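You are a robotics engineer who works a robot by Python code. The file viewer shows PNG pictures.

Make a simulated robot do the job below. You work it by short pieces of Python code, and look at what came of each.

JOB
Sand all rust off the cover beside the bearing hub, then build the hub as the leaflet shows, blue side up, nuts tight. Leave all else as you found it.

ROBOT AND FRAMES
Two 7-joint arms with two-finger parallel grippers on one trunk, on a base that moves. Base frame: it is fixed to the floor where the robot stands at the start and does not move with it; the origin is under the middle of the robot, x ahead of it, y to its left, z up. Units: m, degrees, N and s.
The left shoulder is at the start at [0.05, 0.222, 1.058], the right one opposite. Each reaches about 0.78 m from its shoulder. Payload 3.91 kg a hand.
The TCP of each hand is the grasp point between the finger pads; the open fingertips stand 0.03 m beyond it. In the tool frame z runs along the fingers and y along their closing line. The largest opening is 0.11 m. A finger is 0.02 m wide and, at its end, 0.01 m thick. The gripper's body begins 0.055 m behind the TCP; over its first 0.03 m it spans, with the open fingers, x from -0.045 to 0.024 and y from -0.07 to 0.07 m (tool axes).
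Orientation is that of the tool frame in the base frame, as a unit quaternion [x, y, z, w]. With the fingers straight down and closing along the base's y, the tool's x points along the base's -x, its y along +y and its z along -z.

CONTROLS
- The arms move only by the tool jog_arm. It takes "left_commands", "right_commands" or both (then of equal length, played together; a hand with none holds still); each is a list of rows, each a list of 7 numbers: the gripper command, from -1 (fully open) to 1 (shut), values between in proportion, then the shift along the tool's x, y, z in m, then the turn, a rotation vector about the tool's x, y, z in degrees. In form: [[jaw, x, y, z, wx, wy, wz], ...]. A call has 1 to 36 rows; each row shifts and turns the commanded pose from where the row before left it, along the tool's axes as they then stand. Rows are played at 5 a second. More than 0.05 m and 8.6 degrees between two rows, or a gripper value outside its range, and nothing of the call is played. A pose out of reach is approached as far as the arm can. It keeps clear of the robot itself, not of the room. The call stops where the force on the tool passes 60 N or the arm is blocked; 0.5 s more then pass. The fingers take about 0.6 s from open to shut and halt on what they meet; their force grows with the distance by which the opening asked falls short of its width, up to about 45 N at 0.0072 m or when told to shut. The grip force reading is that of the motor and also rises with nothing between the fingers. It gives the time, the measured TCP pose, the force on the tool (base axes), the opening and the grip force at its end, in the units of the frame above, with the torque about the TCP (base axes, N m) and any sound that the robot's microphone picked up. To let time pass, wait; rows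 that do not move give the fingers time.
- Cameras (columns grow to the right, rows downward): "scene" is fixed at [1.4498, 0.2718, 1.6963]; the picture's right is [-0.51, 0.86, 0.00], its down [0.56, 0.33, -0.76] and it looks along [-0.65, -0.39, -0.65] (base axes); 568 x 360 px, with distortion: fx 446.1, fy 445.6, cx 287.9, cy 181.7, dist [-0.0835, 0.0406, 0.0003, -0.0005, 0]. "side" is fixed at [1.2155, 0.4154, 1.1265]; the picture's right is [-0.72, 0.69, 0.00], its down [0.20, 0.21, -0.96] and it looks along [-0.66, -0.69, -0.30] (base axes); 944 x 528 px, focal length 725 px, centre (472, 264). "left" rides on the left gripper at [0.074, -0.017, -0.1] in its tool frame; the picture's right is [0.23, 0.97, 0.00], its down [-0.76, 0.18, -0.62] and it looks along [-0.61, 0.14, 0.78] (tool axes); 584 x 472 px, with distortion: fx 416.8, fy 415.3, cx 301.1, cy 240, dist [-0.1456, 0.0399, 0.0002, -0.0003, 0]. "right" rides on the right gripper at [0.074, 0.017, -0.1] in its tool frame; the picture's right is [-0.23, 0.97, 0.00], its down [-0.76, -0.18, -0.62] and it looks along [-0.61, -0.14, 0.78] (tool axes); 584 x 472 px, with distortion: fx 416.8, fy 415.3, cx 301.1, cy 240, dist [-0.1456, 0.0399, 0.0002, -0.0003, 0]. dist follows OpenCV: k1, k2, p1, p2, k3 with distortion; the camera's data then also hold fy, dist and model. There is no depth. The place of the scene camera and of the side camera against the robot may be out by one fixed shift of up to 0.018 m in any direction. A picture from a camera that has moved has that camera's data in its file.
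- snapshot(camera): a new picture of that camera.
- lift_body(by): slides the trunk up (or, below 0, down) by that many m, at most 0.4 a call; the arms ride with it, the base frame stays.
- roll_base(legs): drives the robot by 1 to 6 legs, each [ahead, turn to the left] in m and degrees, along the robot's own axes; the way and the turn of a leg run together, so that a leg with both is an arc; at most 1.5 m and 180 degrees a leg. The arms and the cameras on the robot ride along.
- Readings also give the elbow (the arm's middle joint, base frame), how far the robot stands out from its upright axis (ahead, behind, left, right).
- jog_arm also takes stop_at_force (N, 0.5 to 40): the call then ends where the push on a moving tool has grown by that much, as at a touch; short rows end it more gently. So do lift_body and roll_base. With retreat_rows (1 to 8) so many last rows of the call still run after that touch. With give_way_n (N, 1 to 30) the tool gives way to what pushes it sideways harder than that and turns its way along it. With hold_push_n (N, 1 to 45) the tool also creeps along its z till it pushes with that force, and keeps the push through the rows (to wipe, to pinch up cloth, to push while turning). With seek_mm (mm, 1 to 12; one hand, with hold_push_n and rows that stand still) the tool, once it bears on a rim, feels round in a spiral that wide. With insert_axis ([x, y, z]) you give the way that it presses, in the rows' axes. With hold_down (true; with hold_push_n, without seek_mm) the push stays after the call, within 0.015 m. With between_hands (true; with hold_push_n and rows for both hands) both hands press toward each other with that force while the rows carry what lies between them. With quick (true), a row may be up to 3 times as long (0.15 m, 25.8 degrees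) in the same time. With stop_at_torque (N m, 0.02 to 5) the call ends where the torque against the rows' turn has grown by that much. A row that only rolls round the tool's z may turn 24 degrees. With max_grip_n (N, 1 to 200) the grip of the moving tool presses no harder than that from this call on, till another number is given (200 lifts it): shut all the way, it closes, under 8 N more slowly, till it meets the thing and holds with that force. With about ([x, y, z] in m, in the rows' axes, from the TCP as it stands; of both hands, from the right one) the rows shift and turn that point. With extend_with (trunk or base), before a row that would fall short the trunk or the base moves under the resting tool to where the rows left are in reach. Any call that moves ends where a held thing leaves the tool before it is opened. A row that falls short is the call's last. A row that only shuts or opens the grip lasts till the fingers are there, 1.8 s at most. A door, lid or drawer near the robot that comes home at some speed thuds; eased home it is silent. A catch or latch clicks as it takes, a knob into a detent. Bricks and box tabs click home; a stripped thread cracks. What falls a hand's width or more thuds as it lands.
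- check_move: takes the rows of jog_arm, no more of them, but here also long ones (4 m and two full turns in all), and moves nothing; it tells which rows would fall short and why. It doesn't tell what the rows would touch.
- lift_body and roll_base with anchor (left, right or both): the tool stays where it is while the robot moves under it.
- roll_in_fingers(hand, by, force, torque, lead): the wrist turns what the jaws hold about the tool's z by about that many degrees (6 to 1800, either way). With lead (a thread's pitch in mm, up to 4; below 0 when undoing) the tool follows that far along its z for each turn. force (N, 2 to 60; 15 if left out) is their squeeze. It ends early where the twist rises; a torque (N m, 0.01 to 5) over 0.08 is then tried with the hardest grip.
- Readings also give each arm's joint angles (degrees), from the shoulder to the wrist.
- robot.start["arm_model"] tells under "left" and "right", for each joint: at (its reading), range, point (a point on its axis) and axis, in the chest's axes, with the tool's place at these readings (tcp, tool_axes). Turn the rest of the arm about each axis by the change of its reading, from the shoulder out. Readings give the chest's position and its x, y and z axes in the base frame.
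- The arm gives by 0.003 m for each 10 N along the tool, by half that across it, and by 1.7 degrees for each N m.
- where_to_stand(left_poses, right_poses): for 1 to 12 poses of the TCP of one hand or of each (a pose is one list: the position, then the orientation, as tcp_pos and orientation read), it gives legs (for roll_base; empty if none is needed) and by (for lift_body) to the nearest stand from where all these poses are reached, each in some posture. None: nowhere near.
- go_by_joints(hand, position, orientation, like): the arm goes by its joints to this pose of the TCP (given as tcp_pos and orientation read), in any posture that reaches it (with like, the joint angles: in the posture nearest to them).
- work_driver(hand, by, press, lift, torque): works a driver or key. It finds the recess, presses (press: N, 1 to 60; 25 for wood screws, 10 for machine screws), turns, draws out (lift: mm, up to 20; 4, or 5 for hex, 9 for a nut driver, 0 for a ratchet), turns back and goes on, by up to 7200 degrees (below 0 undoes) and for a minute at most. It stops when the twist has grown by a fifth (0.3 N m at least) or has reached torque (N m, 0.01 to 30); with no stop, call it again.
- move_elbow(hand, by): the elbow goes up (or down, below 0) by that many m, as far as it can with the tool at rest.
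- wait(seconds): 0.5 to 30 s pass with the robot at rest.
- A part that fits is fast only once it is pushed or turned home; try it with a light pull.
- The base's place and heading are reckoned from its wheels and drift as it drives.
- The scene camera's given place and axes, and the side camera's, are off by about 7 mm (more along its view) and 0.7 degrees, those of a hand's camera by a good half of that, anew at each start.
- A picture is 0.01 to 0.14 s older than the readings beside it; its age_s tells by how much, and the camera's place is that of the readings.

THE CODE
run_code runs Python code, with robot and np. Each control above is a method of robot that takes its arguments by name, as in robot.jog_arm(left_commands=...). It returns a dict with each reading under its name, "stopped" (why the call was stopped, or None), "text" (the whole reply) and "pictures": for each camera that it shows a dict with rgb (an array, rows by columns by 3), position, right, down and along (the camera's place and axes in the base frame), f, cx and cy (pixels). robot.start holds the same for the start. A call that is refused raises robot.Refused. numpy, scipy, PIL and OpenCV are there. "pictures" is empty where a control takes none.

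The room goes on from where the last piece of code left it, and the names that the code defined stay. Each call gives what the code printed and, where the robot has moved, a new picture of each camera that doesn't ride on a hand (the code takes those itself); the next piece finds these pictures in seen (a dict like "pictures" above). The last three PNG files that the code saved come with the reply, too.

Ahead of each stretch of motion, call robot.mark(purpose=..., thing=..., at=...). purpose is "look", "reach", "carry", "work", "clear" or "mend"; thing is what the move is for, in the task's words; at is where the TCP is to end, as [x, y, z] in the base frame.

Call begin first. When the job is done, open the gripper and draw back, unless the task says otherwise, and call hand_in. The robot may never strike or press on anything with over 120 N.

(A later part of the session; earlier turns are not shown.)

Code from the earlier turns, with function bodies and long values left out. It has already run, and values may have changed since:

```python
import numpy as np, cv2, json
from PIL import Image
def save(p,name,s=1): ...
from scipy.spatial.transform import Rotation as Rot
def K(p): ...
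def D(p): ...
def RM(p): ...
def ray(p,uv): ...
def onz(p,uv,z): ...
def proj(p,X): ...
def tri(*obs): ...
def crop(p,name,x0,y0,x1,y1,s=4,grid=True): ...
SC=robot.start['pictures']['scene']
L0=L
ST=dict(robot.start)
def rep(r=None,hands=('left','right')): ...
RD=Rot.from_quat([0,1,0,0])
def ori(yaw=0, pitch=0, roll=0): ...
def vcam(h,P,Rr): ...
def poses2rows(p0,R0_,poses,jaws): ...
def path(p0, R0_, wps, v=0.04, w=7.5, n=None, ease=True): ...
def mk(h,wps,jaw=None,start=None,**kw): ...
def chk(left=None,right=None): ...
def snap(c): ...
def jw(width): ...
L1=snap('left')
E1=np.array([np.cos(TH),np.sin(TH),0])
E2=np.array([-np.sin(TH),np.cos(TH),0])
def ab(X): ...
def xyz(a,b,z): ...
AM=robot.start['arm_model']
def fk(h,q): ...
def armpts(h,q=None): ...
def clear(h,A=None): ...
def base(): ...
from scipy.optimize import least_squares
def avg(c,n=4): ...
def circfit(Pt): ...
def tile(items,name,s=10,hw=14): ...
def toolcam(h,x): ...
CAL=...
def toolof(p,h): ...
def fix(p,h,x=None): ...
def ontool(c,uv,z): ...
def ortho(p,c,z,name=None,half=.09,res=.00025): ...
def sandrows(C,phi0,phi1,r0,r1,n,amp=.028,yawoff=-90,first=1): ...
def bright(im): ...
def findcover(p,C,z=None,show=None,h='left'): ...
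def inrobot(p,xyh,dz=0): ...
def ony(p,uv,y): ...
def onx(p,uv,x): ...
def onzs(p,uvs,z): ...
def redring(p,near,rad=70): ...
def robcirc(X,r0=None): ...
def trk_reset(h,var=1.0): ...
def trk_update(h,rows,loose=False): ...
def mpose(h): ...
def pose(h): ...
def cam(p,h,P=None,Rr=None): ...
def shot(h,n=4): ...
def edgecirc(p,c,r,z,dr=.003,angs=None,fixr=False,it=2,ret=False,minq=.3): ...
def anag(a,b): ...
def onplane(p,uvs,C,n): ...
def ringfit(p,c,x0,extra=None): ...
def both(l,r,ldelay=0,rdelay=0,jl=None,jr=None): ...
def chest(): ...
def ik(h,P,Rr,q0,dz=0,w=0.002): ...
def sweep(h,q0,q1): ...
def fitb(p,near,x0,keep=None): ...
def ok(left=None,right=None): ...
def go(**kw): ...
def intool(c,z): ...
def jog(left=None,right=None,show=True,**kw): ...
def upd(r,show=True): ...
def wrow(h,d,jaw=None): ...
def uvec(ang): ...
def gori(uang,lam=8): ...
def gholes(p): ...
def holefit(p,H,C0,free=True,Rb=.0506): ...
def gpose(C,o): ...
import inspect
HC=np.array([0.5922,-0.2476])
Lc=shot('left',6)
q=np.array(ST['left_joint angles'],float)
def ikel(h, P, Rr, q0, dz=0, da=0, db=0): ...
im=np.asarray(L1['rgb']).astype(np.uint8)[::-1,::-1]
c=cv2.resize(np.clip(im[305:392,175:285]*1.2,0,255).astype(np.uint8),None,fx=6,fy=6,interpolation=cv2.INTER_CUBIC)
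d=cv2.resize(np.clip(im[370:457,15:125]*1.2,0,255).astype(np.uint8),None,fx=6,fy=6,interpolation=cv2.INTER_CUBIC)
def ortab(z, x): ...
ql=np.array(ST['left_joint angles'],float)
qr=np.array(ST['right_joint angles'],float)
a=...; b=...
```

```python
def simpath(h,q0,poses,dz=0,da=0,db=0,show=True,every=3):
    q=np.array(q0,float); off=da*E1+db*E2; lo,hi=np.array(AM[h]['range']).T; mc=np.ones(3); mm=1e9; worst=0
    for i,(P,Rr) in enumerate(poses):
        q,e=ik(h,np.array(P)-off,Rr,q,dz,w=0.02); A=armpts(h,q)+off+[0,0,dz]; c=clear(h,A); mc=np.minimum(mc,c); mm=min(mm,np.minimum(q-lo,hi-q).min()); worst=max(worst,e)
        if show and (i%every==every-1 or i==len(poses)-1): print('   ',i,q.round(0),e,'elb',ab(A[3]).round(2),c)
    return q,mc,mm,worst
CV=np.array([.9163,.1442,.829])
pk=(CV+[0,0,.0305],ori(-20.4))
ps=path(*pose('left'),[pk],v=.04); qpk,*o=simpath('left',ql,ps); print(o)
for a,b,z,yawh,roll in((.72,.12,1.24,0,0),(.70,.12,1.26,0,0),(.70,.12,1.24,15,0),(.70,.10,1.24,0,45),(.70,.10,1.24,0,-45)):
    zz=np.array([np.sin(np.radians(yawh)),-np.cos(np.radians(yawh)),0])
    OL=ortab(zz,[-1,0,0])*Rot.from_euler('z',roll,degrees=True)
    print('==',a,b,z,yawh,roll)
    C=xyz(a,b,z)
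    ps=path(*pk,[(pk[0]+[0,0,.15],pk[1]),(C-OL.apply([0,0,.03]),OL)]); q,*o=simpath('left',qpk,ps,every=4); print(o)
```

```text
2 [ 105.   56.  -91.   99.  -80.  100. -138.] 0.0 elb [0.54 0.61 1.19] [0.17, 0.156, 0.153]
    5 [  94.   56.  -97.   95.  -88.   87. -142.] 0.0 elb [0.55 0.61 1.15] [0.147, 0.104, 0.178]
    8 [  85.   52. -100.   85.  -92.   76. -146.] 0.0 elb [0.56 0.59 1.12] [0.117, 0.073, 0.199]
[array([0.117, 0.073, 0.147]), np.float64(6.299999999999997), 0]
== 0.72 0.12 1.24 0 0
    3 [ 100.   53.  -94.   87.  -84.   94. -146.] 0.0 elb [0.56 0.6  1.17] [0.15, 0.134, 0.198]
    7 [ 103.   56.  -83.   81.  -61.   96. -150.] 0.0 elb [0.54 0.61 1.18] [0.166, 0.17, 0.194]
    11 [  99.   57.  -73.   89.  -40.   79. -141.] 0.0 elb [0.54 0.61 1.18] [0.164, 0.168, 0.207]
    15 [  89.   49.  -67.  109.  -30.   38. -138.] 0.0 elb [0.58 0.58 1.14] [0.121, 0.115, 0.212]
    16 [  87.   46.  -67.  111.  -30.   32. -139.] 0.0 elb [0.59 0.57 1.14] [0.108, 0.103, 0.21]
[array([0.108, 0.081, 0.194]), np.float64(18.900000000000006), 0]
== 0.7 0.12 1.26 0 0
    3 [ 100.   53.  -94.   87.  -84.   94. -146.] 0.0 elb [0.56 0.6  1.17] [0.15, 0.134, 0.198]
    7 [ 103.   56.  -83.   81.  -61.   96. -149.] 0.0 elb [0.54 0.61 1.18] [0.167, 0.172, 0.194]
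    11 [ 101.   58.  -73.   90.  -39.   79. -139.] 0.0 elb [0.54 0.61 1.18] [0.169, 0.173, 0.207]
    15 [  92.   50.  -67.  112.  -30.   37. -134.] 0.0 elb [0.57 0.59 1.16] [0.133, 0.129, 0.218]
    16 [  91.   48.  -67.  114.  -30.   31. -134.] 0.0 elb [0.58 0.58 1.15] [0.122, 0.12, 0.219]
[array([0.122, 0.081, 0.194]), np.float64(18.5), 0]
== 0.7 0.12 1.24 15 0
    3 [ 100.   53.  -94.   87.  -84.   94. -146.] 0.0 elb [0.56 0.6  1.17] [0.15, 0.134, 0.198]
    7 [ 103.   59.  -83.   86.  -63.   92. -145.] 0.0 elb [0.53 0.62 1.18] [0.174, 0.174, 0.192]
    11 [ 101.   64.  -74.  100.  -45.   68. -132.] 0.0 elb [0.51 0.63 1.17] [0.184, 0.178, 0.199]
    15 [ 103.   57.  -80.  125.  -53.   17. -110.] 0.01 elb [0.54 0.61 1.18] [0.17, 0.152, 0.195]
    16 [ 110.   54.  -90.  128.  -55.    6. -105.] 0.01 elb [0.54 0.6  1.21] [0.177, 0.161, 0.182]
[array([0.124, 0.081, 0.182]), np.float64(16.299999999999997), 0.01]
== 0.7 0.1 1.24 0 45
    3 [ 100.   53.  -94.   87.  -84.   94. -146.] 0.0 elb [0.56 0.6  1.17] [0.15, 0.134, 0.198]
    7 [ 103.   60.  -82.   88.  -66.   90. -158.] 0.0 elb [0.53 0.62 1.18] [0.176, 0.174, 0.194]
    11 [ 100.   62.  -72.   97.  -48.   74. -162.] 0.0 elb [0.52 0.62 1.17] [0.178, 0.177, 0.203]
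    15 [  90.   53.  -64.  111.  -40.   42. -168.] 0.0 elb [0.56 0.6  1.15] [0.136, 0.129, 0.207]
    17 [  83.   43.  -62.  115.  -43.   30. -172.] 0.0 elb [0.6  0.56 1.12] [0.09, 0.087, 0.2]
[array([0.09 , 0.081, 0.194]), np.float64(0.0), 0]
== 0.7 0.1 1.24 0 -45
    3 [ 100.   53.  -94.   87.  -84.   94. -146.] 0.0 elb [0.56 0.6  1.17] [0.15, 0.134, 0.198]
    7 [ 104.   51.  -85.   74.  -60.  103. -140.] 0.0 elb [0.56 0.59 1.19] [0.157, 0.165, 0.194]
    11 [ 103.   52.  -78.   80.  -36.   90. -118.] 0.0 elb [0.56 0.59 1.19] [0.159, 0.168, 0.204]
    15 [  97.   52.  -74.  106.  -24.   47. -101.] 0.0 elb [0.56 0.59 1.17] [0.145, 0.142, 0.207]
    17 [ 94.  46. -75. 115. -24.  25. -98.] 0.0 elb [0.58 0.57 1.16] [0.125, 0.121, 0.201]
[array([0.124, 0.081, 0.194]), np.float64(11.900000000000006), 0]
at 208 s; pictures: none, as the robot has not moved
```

```python
HO=xyz(.70,.12,1.26)  # cover face centre at the handover
OL=ortab([0,-1,0],[-1,0,0]); ORr=ortab([0,1,0],[-1,0,0])
P,Rr=pose('right')
up=(P-Rr.apply([0,0,.07]),Rr)
pre=(HO-ORr.apply([0,0,.13]),ORr)
ps=path(P,Rr,[up,pre]); q1,*o=simpath('right',qr,ps); print(o,len(ps))
gr=(HO-ORr.apply([0,0,.037]),ORr)
q2,*o=simpath('right',q1,path(*pre,[gr])); print(o)
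for yaw in(-8.7,36.3,-53.7):
    print(yaw)
    ps=path(*gr,[(np.r_[HC,1.02],ori(yaw)),(np.r_[HC,.905],ori(yaw))]); q3,*o=simpath('right',q2,ps,every=4); print(o,len(ps))
```

```text
2 [ 57.  74. -43. 136.  99. -94.  73.] 0.0 elb [ 0.46 -0.36  1.1 ] [0.287, 0.237, 0.165]
    5 [ 59.  82. -33. 128. 124. -84.  60.] 0.0 elb [ 0.43 -0.37  1.13] [0.287, 0.322, 0.159]
    8 [ 60.  79. -28. 118. 140. -78.  53.] 0.0 elb [ 0.44 -0.37  1.12] [0.287, 0.368, 0.182]
    11 [ 60.  68. -25. 112. 148. -67.  50.] 0.0 elb [ 0.49 -0.35  1.1 ] [0.287, 0.364, 0.217]
    13 [ 59.  60. -25. 110. 149. -60.  47.] 0.0 elb [ 0.52 -0.33  1.08] [0.287, 0.343, 0.233]
[array([0.287, 0.187, 0.157]), np.float64(6.699999999999989), 0] 14
    2 [ 67.  52. -36. 114. 138. -49.  56.] 0.0 elb [ 0.56 -0.3   1.08] [0.283, 0.289, 0.218]
    3 [ 69.  50. -38. 115. 135. -47.  57.] 0.0 elb [ 0.57 -0.29  1.08] [0.281, 0.279, 0.218]
[array([0.281, 0.279, 0.218]), np.float64(17.400000000000006), 0]
-8.7
    3 [ 80.  57. -41. 114. 134. -72.  61.] 0.0 elb [ 0.55 -0.32  1.12] [0.287, 0.327, 0.18]
    7 [ 85.  60. -49. 120. 124. -92.  62.] 0.0 elb [ 0.54 -0.32  1.14] [0.287, 0.308, 0.123]
    11 [  84.   53.  -64.  130.  103. -104.   67.] 0.0 elb [ 0.57 -0.3   1.13] [0.285, 0.203, 0.104]
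    15 [ 69.  54. -78. 132.  78. -95.  65.] 0.0 elb [ 0.56 -0.3   1.08] [0.283, 0.108, 0.103]
[array([0.283, 0.108, 0.101]), np.float64(9.799999999999997), 0] 16
36.3
    3 [ 77.  52. -38. 108. 138. -75.  49.] 0.0 elb [ 0.57 -0.3   1.11] [0.284, 0.324, 0.193]
    7 [ 82.  53. -42. 110. 131. -97.  38.] 0.0 elb [ 0.57 -0.3   1.13] [0.285, 0.321, 0.143]
    11 [  80.   52.  -50.  122.  114. -107.   28.] 0.0 elb [ 0.57 -0.3   1.12] [0.284, 0.257, 0.102]
    15 [  71.   51.  -64.  132.   88. -106.   22.] 0.0 elb [ 0.57 -0.29  1.08] [0.281, 0.142, 0.102]
    17 [ 63.  52. -71. 132.  76. -99.  19.] 0.0 elb [ 0.55 -0.3   1.06] [0.282, 0.108, 0.103]
[array([0.281, 0.108, 0.102]), np.float64(4.900000000000006), 0] 18
-53.7
    3 [ 82.  62. -43. 118. 130. -64.  76.] 0.0 elb [ 0.53 -0.33  1.13] [0.287, 0.327, 0.187]
    7 [ 90.  64. -51. 124. 122. -83.  90.] 0.0 elb [ 0.52 -0.34  1.15] [0.287, 0.314, 0.132]
    11 [ 90.  58. -65. 130. 107. -98. 106.] 0.0 elb [ 0.55 -0.32  1.15] [0.287, 0.229, 0.102]
    15 [ 77.  54. -81. 132.  83. -94. 111.] 0.0 elb [ 0.56 -0.3   1.1 ] [0.284, 0.116, 0.103]
    16 [ 74.  54. -83. 132.  79. -92. 111.] 0.0 elb [ 0.56 -0.3   1.09] [0.284, 0.108, 0.103]
[array([0.284, 0.108, 0.102]), np.float64(11.599999999999994), 0] 17
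at 208 s; pictures: none, as the robot has not moved
```

```python
robot.mark(purpose='reach',thing='cover',at=[float(v) for v in pk[0]])
rr=mk('right',[up,pre],v=.035)
for i,x in enumerate(rr): x[0]=jw(.055) if i<4 else jw(.085)
ll=mk('left',[(pk[0]+[0,0,.045],pk[1])],v=.03)
r=go(**both(ll,rr),max_grip_n=200)
print(clear('left'),clear('right'))
La_=avg('left',6); x=findcover(La_,[.9163,.1442],.829,'a.png'); save(bright(La_['rgb']),'b.png',2)
```

```text
t 211.8 stopped: None
  left [0.9161, 0.1438, 0.9051] [0.175, 0.985, -0.001, 0.001] F [0.2, 0.3, -0.2] T [0.03, 0.0, -0.02] w 0.0655 g 0.0 J [92.6, 52.9, -102.5, 87.7, -88.0, 79.5, -146.0] elb [0.7332, 0.3616, 1.1466]
  right [0.6521, -0.2541, 1.2597] [0.126, 0.697, 0.695, 0.126] F [-0.4, -0.6, -0.3] T [0.0, 0.03, -0.01] w 0.0853 g 0.0 J [56.4, 58.0, -20.6, 110.4, 145.0, -61.5, 50.7] elb [0.3754, -0.4841, 1.0656]
  extra {"left joints allow a turn about the tool's z of": [20.0, -310.0], "right joints allow a turn about the tool's z of": [130.0, -250.0], 'stops so far': 1}
  trk left [0.9162 0.144  0.9048] [20.27 -0.07  0.05]
  trk right [ 0.6524 -0.2537  1.2599] [ 20.42  -0.   -89.97]
[0.134, 0.094, 0.198] [0.287, 0.341, 0.232]
centre [0.9161 0.1473] n 7 res [-0.3 -0.2 -0.4 -0.6 -0.6 -0.7 -0.5] angles mod45 [38.2 38.4 38.3 38.3 38.2 38.2 38.1]
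at 212 s; pictures: scene, side, a.png, b.png
```

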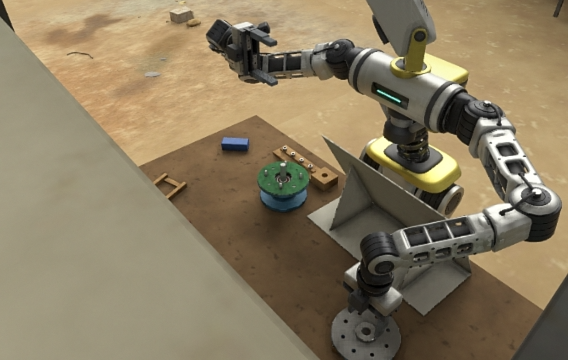

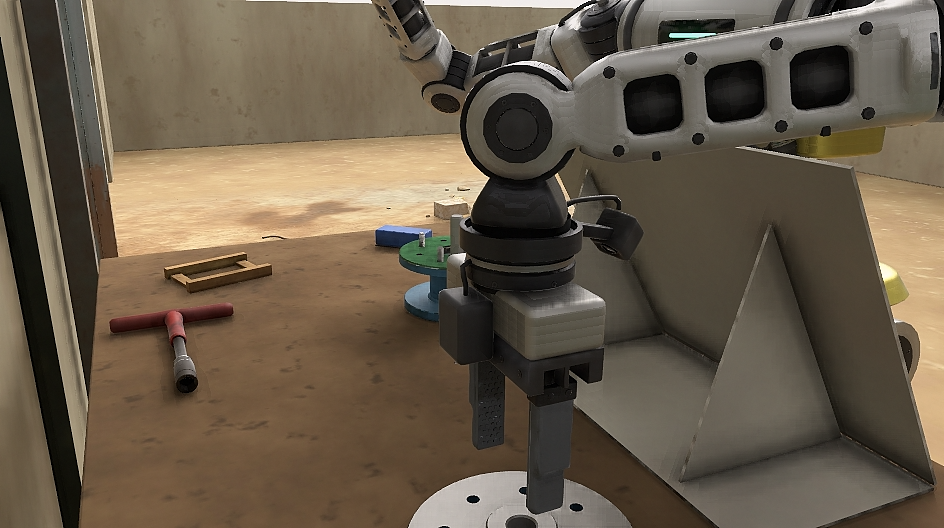

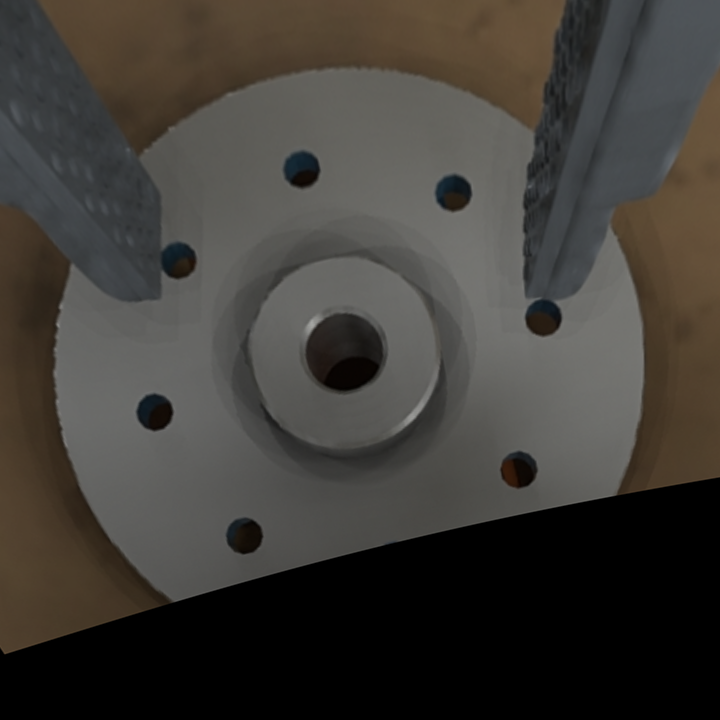

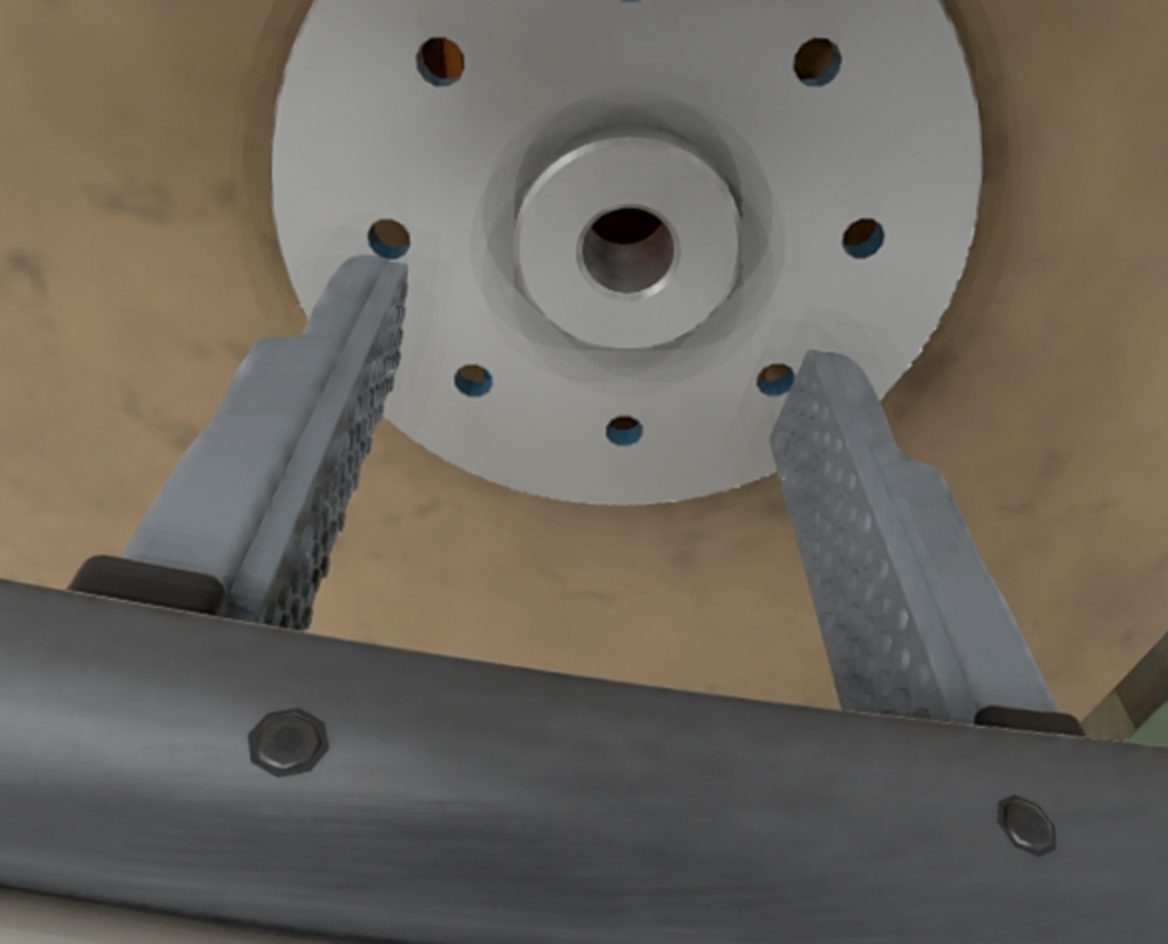

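```python
def darkholes(p,C,n=(0,0,1),Rb=.0506,a0=None,r=.0045):
    pass
Lb_=shot('left',6)
def fitholes(p,C,z,ang0,Rb=.0506,r=.0044,ks=range(8)):
    out=[]
    for k in ks:
        t=np.radians(ang0+45*k); c=np.array(C[:2])+Rb*np.array([np.cos(t),np.sin(t)])
        uv=proj(p,[*c,z])[0]
        if not(14<uv[0]<570 and 14<uv[1]<300): continue
        e=edgecirc(p,c,r,z,dr=.003,it=3); out.append((k,e))
    return out
def solveholes(out,C,Rb=.0506):
    H=np.array([e[0] for k,e in out if e[2]>.6*e[3]]); ks=np.array([k for k,e in out if e[2]>.6*e[3]])
    def res(x): t=x[2]+ks*np.pi/4; return ((H-x[:2])-x[3]*np.c_[np.cos(t),np.sin(t)]).ravel()
    d=H[0]-C[:2]; s=least_squares(res,[C[0],C[1],np.arctan2(d[1],d[0])-ks[0]*np.pi/4,Rb]); return s.x[:2].round(4),round(np.degrees(s.x[2])%45,2),round(s.x[3],5),len(H),np.abs(s.fun).max().round(5)
for z in(.829,.827):
    o=fitholes(Lb_,[.9161,.1465],z,38.3); print(z,solveholes(o,np.array([.9161,.1465])))
for z in(.836,.838,.840): print(z,edgecirc(Lb_,[.9161,.1465],.0105,z,dr=.003,it=3),edgecirc(Lb_,[.9161,.1465],.0225,z,dr=.002,it=3,angs=np.arange(-110,70,3.)))
print(mpose('left')[0],pose('left')[0])
```

```text
0.829 (array([0.9145, 0.1491]), np.float64(38.02), np.float64(0.05002), 7, np.float64(0.00023))
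0.827 (array([0.9153, 0.1491]), np.float64(38.02), np.float64(0.05063), 7, np.float64(0.00023))
0.836 (array([0.91488, 0.14928]), 0.00924, 116, 120) (array([0.91442, 0.14947]), 0.02301, 51, 60)
0.838 (array([0.91401, 0.14935]), 0.00913, 115, 120) (array([0.91047, 0.14845]), 0.02557, 36, 60)
0.84 (array([0.91314, 0.14941]), 0.00901, 115, 120) (array([0.91561, 0.14589]), 0.02305, 25, 60)
[0.9161 0.1438 0.9051] [0.91619183 0.14398367 0.9048245 ]
at 212 s; pictures: none, as the robot has not moved
```

```python
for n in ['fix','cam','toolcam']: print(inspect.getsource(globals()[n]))
print(CAL)
P,Rr=pose('left'); w=.0655
for nm,p in(('shot',Lb_),('fix',fix(La_,'left'))):
    P,Rr=pose('left') if nm=='shot' else mpose('left')
    print(nm,[ (proj(p,P+Rr.apply([sx*.0095,sy*w/2,.03]))[0]*2).round(0) for sy in(-1,1) for sx in(1,-1)])
o=fitholes(Lc,[.9161,.1445],.827,38.3); print('high',solveholes(o,np.array([.9161,.1445])))
```

```text
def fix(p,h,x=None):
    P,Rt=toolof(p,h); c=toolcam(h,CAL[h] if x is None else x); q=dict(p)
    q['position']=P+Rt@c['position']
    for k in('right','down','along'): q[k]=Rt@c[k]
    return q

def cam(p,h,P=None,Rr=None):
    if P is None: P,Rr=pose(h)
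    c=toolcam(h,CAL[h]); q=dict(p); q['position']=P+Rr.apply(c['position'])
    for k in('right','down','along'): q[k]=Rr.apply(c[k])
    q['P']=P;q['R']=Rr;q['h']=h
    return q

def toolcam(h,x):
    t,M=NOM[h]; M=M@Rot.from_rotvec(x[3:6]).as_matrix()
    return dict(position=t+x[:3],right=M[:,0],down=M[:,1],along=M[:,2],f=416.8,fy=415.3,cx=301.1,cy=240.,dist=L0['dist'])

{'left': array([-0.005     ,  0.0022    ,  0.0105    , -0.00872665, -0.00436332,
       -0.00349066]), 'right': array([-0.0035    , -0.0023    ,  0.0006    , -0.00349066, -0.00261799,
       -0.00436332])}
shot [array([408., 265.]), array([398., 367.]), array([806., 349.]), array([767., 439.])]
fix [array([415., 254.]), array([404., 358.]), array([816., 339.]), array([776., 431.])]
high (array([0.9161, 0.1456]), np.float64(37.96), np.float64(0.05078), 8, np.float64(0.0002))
at 212 s; pictures: none, as the robot has not moved
```

```python
Rr=pose('left')[1]; O=ori(-20.4)
ll=mk('left',[(np.array([.9152,.1495,.866]),O)],v=.015,jaw=jw(.060))
r=go(left=ll)
r=jog(left=[wrow('left',[0,0,-.002])]*7,stop_at_force=2.5)
print(clear('left'))
Ld=shot('left',6); save(bright(Ld['rgb']),'b.png',2); crop(avg('side',4),'a.png',400,400,660,528,4)
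```

```text
t 212.9 stopped: None
  left [0.9141, 0.1493, 0.8651] [0.175, 0.985, 0.0, 0.0] F [0.1, -0.7, 0.9] T [0.01, -0.01, -0.03] w 0.0605 g 0.0 J [88.1, 52.8, -103.6, 86.7, -90.2, 74.9, -146.3] elb [0.7323, 0.3621, 1.1312]
  extra {"left joints allow a turn about the tool's z of": [20.0, -310.0], 'stops so far': 1}
  trk left [0.9148 0.1494 0.8657] [20.31  0.    0.  ]
t 214.5 stopped: stopped in row 5 (left hand): the force on the tool changed by as much as was asked; the commanded pose now lies on the row's line, as far along as the tool got
  left [0.9146, 0.1496, 0.8588] [0.175, 0.985, 0.0, 0.001] F [-0.8, 0.1, 0.0] T [0.01, 0.02, 0.0] w 0.0605 g 0.1 J [87.4, 52.5, -103.6, 86.2, -90.6, 74.1, -146.5] elb [0.736, 0.3592, 1.1288]
  extra {"left joints allow a turn about the tool's z of": [20.0, -320.0], 'stops so far': 1, 'stopped in row 5 (left hand)': "the force on the tool changed by as much as was asked; the commanded pose now lies on the row's line, as far along as the tool got"}
  trk left [0.9147 0.1495 0.8588] [ 2.027e+01 -3.000e-02 -1.000e-02]
[0.124, 0.077, 0.195]
at 214 s; pictures: scene, side, b.png, a.png
```

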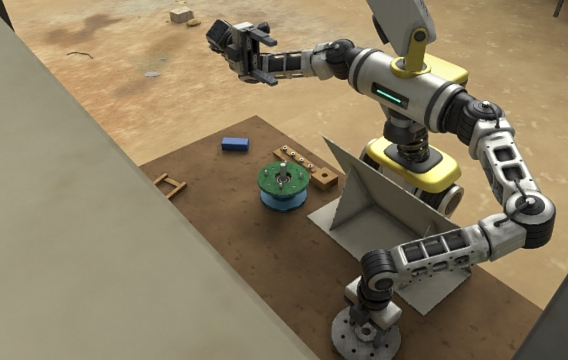

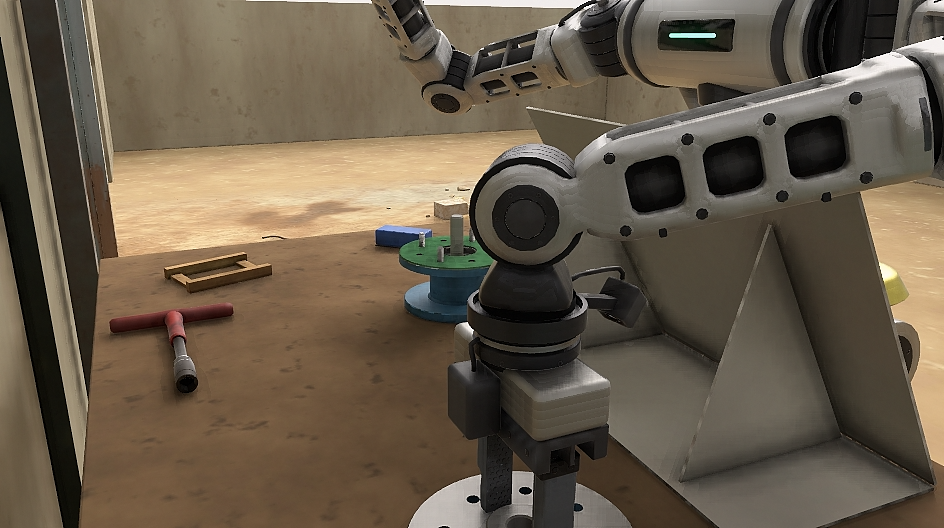

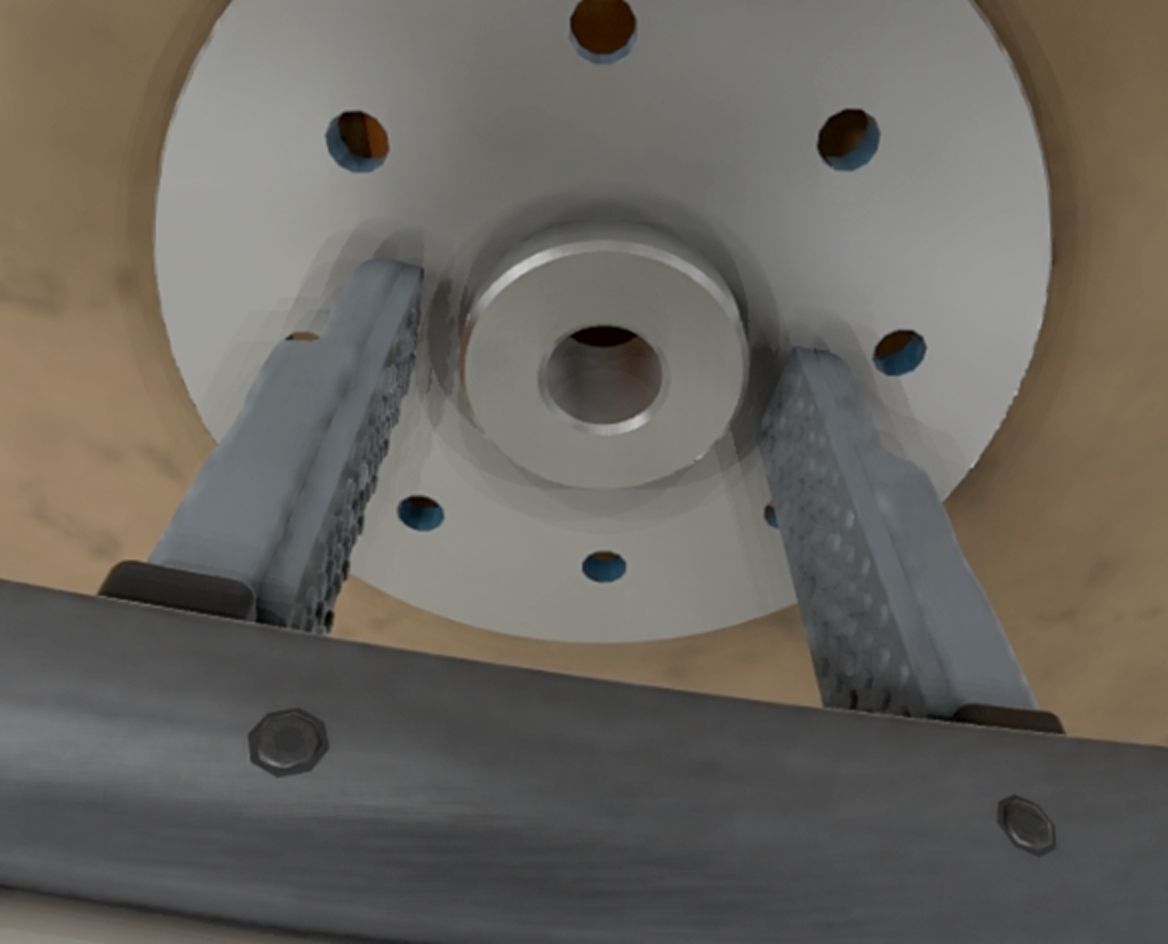

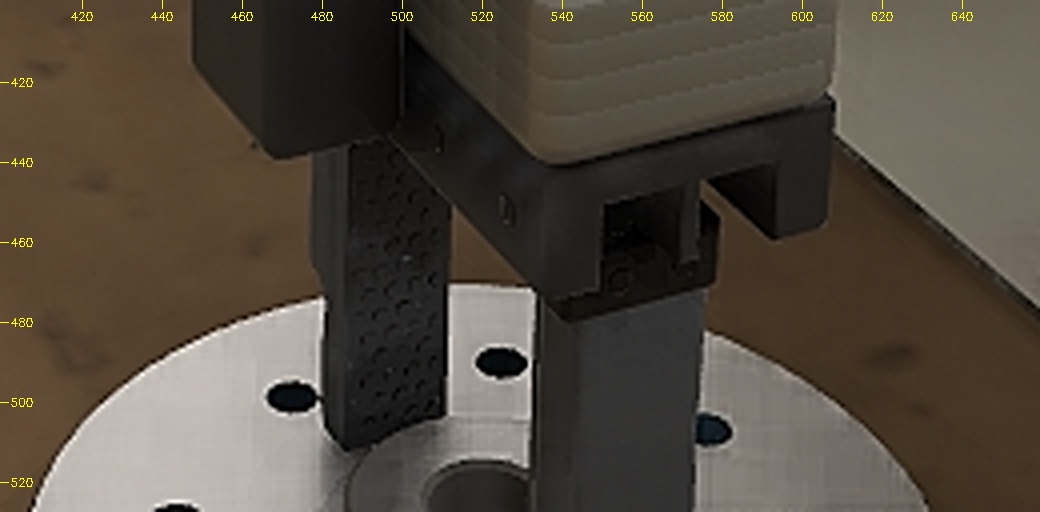

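```python
P,Rr=pose('left')
for z in(.828,.827):
    o=fitholes(Ld,[.9152,.1495],z,38.1); s=solveholes(o,np.array([.9152,.1495])); print(z,s,Rr.inv().apply(np.r_[s[0],z]-P).round(4))
e=edgecirc(Ld,[.9152,.1495],.0092,.835,dr=.002,it=3); d=np.r_[e[0],P[2]]-P; print(e,Rr.inv().apply(d).round(4))
if np.linalg.norm(d)<.002:
    robot.mark(purpose='carry',thing='cover',at=[float(v) for v in HO-OL.apply([0,0,.03])])
    r=jog(left=[wrow('left',d*.7,1),wrow('left',[0,0,0],1)],max_grip_n=200)
    r=jog(left=[wrow('left',[0,0,z],1) for z in(.003,.006,.01,.012)])
    Le=shot('left',6); save(bright(Le['rgb']),'b.png',2)
```

```text
0.828 (array([0.914 , 0.1499]), np.float64(38.04), np.float64(0.05017), 7, np.float64(0.00062)) [0.0009 0.0001 0.0308]
0.827 (array([0.9149, 0.1496]), np.float64(38.18), np.float64(0.05061), 8, np.float64(0.00149)) [-0.0001  0.0002  0.0318]
(array([0.9147, 0.15  ]), 0.0093, 114, 120) [ 0.0002  0.0005 -0.    ]
t 215.2 stopped: None
  left [0.9147, 0.1498, 0.8589] [0.175, 0.985, 0.0, 0.001] F [-0.4, -0.5, 0.3] T [0.01, -0.01, 0.01] w 0.0459 g 45.0 J [87.4, 52.6, -103.6, 86.2, -90.6, 74.2, -146.5] elb [0.7313, 0.3621, 1.1285]
  extra {"left joints allow a turn about the tool's z of": [20.0, -320.0], 'stops so far': 1}
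  trk left [0.9147 0.1498 0.8589] [ 2.024e+01 -5.000e-02 -1.000e-02]
t 216.5 stopped: None
  left [0.9157, 0.1515, 0.8898] [0.175, 0.985, -0.001, -0.001] F [-0.5, 0.2, -11.1] T [0.01, -0.03, -0.01] w 0.0459 g 44.6 J [90.4, 53.7, -102.1, 87.8, -89.3, 78.3, -146.5] elb [0.7312, 0.364, 1.1344]
  extra {"left joints allow a turn about the tool's z of": [20.0, -320.0], 'stops so far': 1}
  trk left [0.9149 0.1502 0.8898] [ 2.022e+01 -2.000e-02  2.000e-02]
at 216 s; pictures: scene, side, b.png
```

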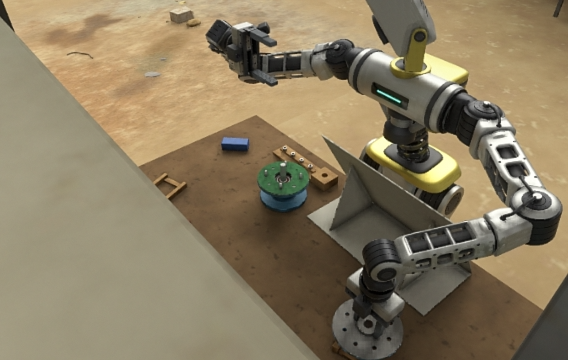

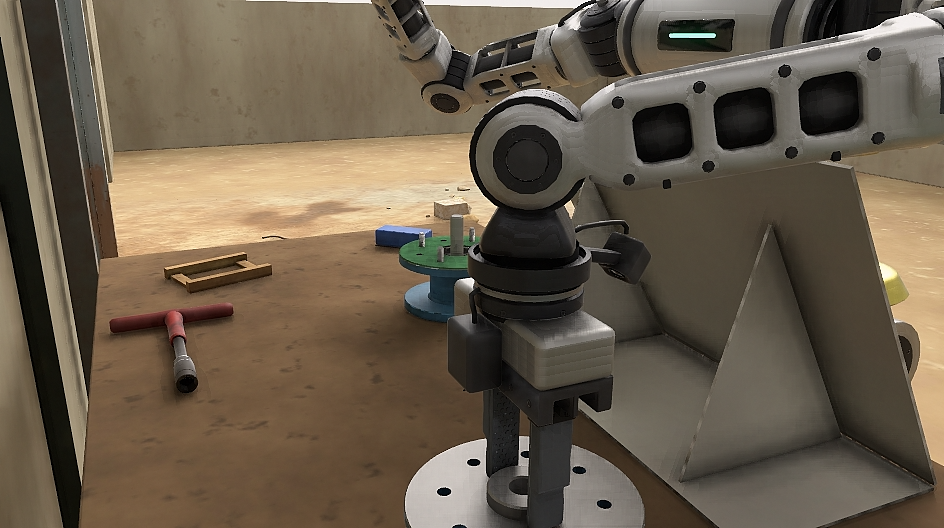

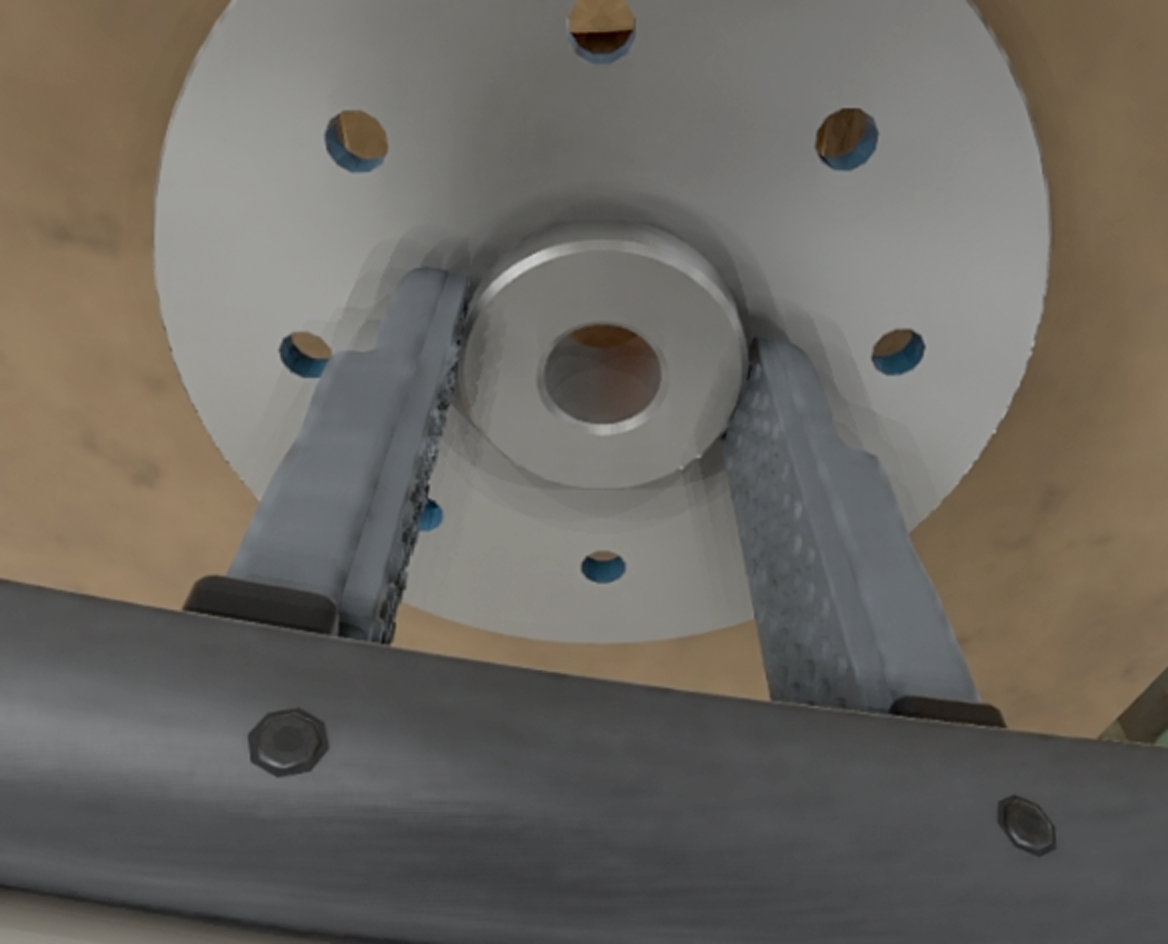

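```python
P,Rr=pose('left')
ll=mk('left',[(P+[0,0,.12],Rr),(HO-OL.apply([0,0,.0318]),OL)],v=.03,w=6)
print(len(ll))
r=go(left=ll); print(clear('left'))
Lf=shot('left',4); Rf=shot('right',6); save(bright(Lf['rgb']),'a.png',1); save(bright(Rf['rgb']),'b.png',2); crop(avg('scene',6),'c.png',300,280,430,360,8)
```

```text
20
t 221.0 stopped: None
  left [0.7093, -0.101, 1.2579] [0.126, 0.699, -0.692, -0.128] F [0.4, -0.6, -12.3] T [0.32, -0.11, -0.02] w 0.0459 g 45.0 J [94.0, 48.9, -70.3, 113.9, -26.3, 30.5, -137.5] elb [0.7398, 0.3465, 1.1612]
  extra {"left joints allow a turn about the tool's z of": [60.0, -360.0], 'stops so far': 1}
  trk left [ 0.7091 -0.1015  1.2591] [2.046e+01 5.000e-02 8.990e+01]
[0.129, 0.126, 0.216]
at 221 s; pictures: scene, side, a.png, b.png, c.png
```

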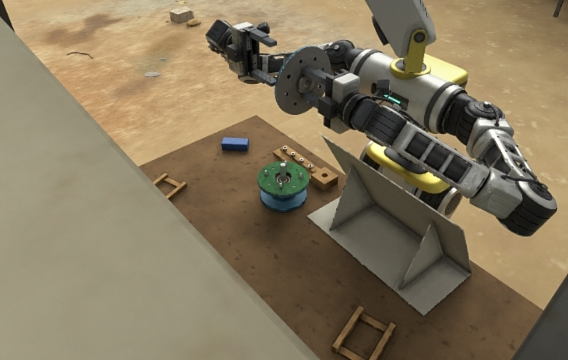

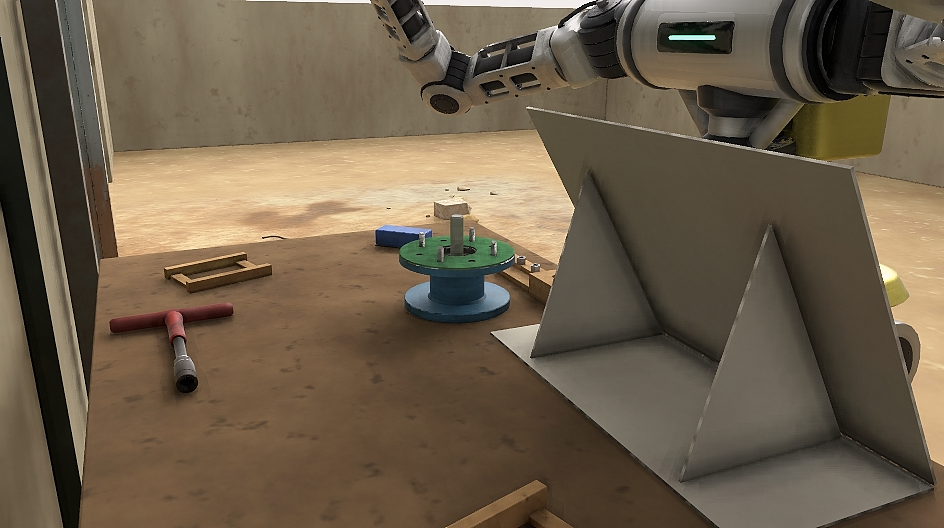

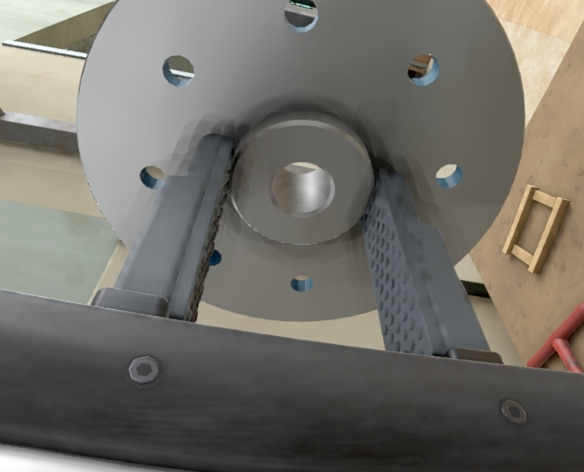

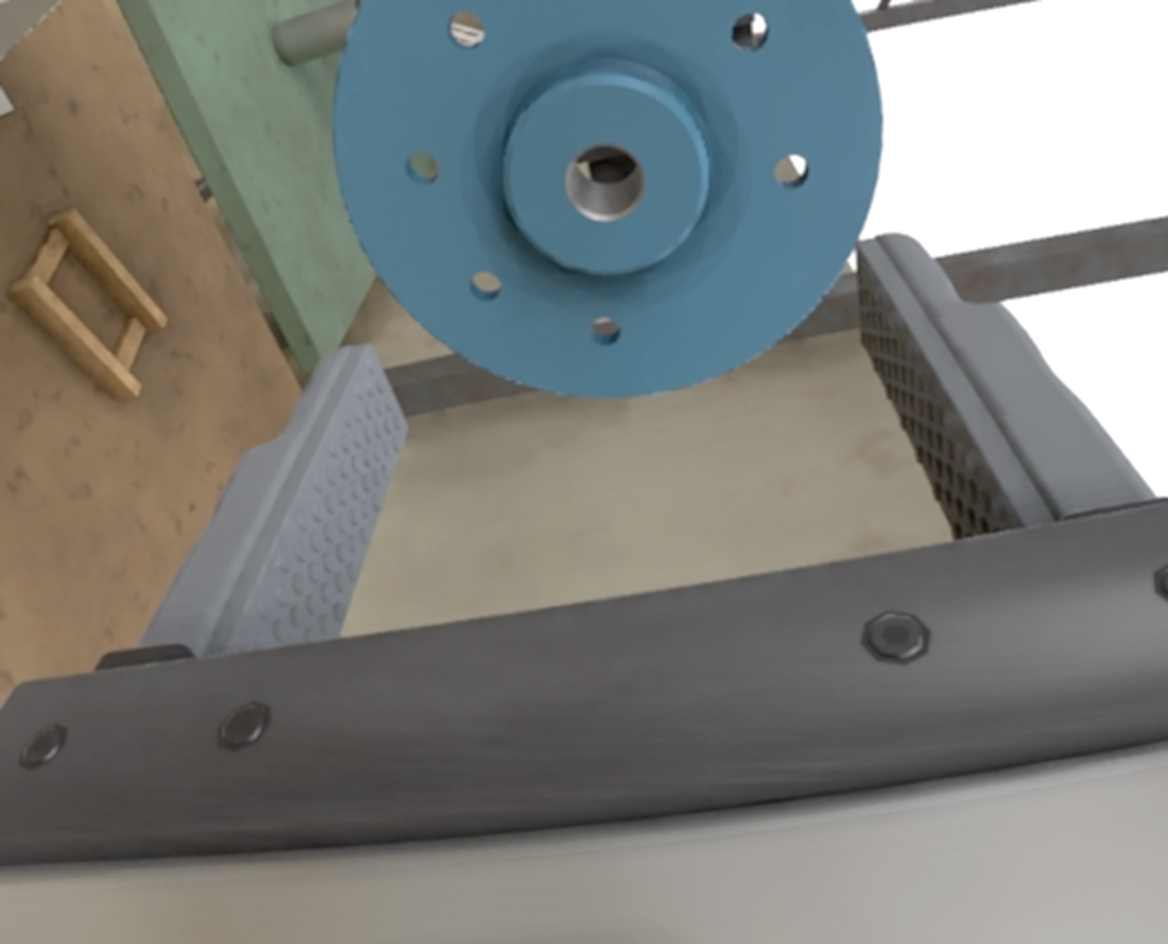

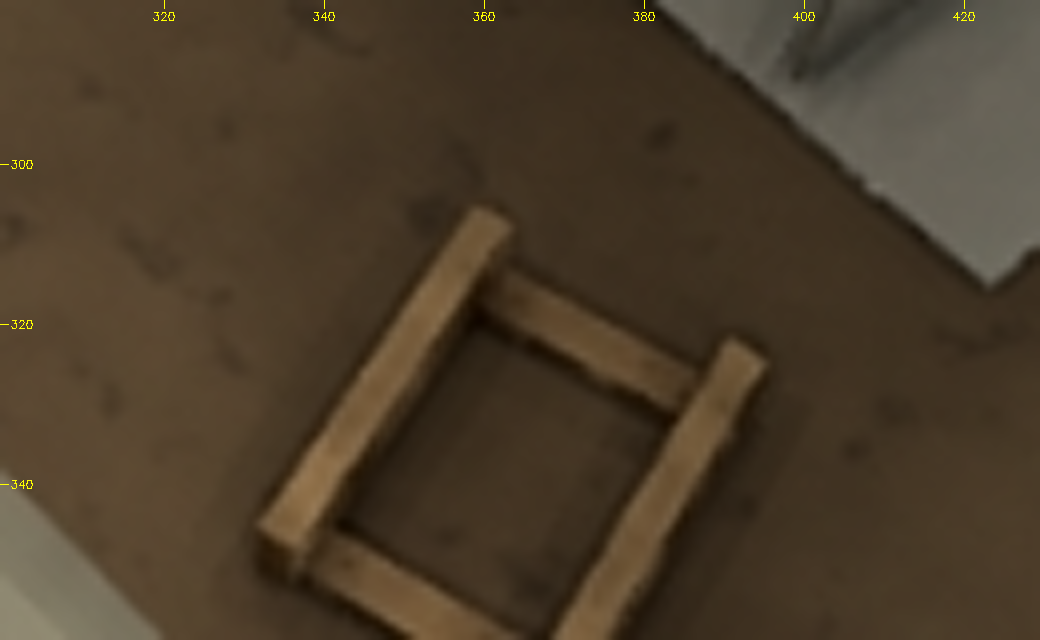

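```python
Cn_=avg('scene',8)
a=cv2.resize(bright(np.asarray(SC['rgb'])[285:360,315:415]),None,fx=7,fy=7,interpolation=cv2.INTER_CUBIC)
b=cv2.resize(bright(Cn_['rgb'][285:360,315:415]),None,fx=7,fy=7,interpolation=cv2.INTER_CUBIC)
Image.fromarray(np.hstack([a,b])).save('a.png')
for uv in((359.7,305),(331.5,345),(395.5,325),(390.5,321.5),(363.7,308.3),(336.5,348)):
    X=onz(Cn_,uv,.822); print(uv,X.round(3))
print('cover centre start',onz(SC,(364,331),.829))
ims=[]
for k in('L4','L5','L6','L7'):
    ims.append(bright(np.asarray(globals()[k]['rgb'])[0:250,0:400]))
Image.fromarray(cv2.resize(np.vstack([np.hstack(ims[:2]),np.hstack(ims[2:])]),None,fx=1.7,fy=1.7,interpolation=cv2.INTER_CUBIC)).save('b.png')
```

```text
(359.7, 305) [0.861 0.113 0.822]
(331.5, 345) [0.984 0.103 0.822]
(395.5, 325) [0.869 0.204 0.822]
(390.5, 321.5) [0.866 0.191 0.822]
(363.7, 308.3) [0.865 0.125 0.822]
(336.5, 348) [0.984 0.115 0.822]
cover centre start [0.92184385 0.14987824 0.829     ]
at 221 s; pictures: a.png, b.png
```

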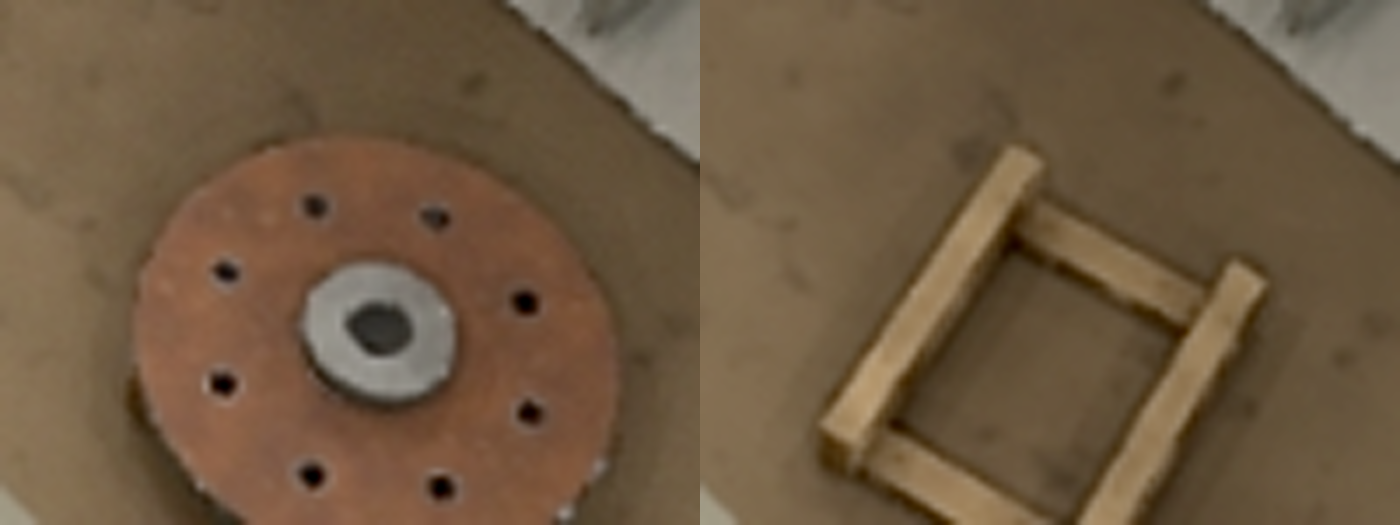

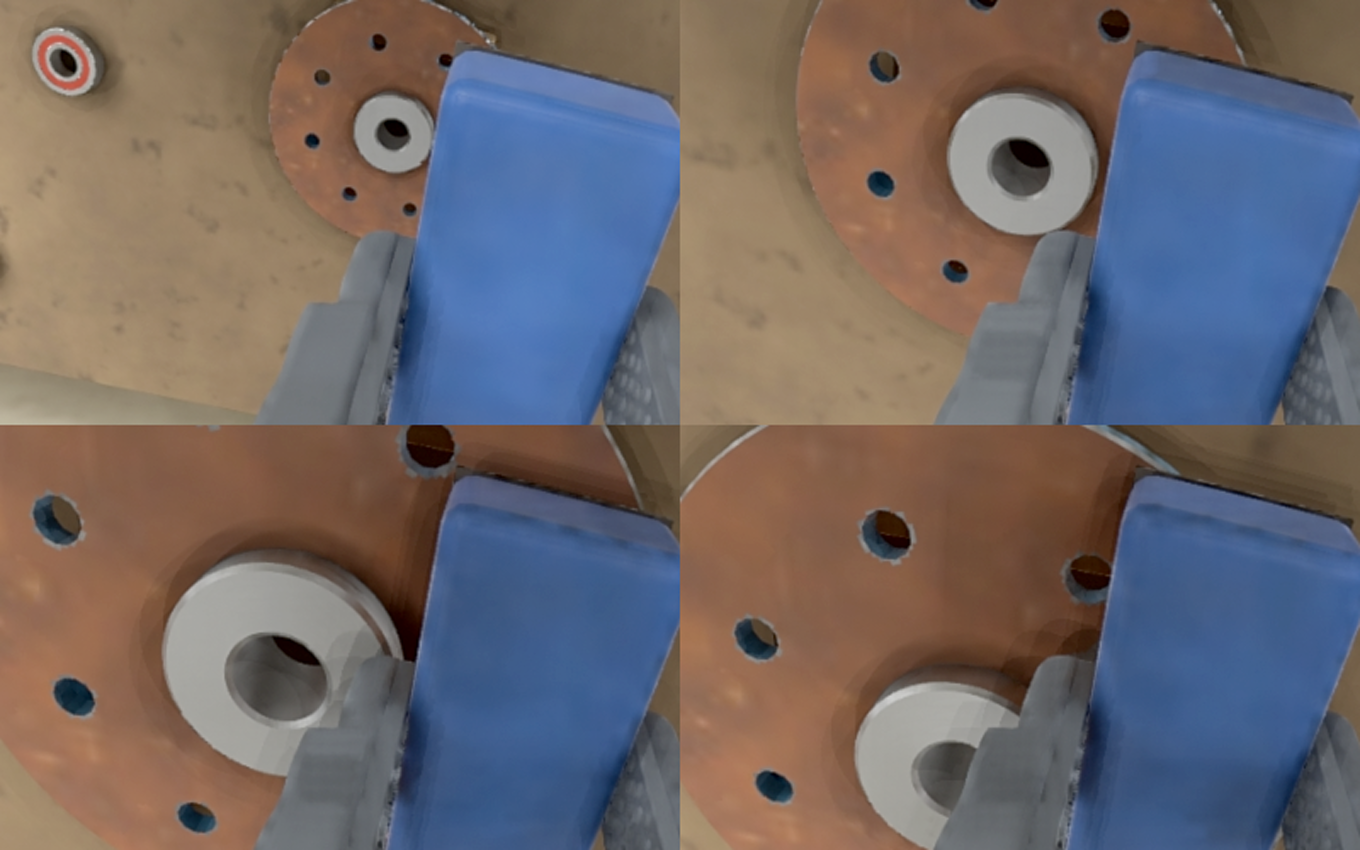

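```python
print('start centre',onz(SC,(368.6,334),.829).round(3))
for k,e in(('L6',((239,10.5),(266,14))),('L7',((226,85),(252,88.3))),('L7',((111,62.5),(135,66)))):
    p=fix(globals()[k],'left'); d=onz(p,e[1],.815)-onz(p,e[0],.815); print(k,np.degrees(np.arctan2(d[1],d[0])).round(1))
# generic circle fit on an arbitrary plane, by re-expressing the camera in a local frame
def localcam(p,O,Rl):
    q=dict(p); q['position']=Rl.inv().apply(np.array(p['position'])-O)
    for k in('right','down','along'): q[k]=Rl.inv().apply(np.array(p[k]))
    return q
def toolview(p):
    # camera in a frame whose origin is the TCP, x=-tool x, y=tool y, z=-tool z
    return localcam(p,p['P'],p['R']*RD.inv())
def holes3(q,C,z,ang0,ks,Rb=.0506):
    for it in range(4):
        o=[]
        for k in ks:
            t=np.radians(ang0+45*k); c=np.array(C[:2])+Rb*np.array([np.cos(t),np.sin(t)]); uv=proj(q,[*c,z])[0]
            if 12<uv[0]<572 and 9<uv[1]<330: o.append((k,edgecirc(q,c,.0044,z,dr=.003 if it<2 else .0015,it=3)))
        s=solveholes(o,np.array(C[:2])); cam_=np.array(q['position']); f=Rb/s[2]
        C=cam_[:2]+(s[0]-cam_[:2])*f; z=cam_[2]+(z-cam_[2])*f; ang0=ang0+((s[1]-ang0+22.5)%45-22.5)
    return C.round(4),round(z,4),round(ang0,2),s[3],s[4],[(k,e[1],e[2]) for k,e in o]
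q=toolview(Rf)
for uv in((233.5,14.5),(375,15.5),(211,83.5),(395.5,85),(243,142.5),(303,165)): 
    X=onz(q,uv,-.124); print(uv,X.round(4),np.degrees(np.arctan2(X[1],X[0])).round(1))
print(onz(q,(302.3,91),-.110))
```

```text
start centre [0.924 0.161 0.829]
L6 74.9
L7 74.6
L7 72.0
(233.5, 14.5) [-0.0436 -0.0269 -0.124 ] -148.3
(375, 15.5) [-0.0275  0.0412 -0.124 ] 123.7
(211, 83.5) [-0.0129 -0.0496 -0.124 ] -104.6
(395.5, 85) [ 0.0102  0.0472 -0.124 ] 77.8
(243, 142.5) [ 0.0248 -0.0433 -0.124 ] -60.2
(303, 165) [ 0.0473 -0.0126 -0.124 ] -14.9
[-0.00185133 -0.00160361 -0.11      ]
at 221 s; pictures: none, as the robot has not moved
```

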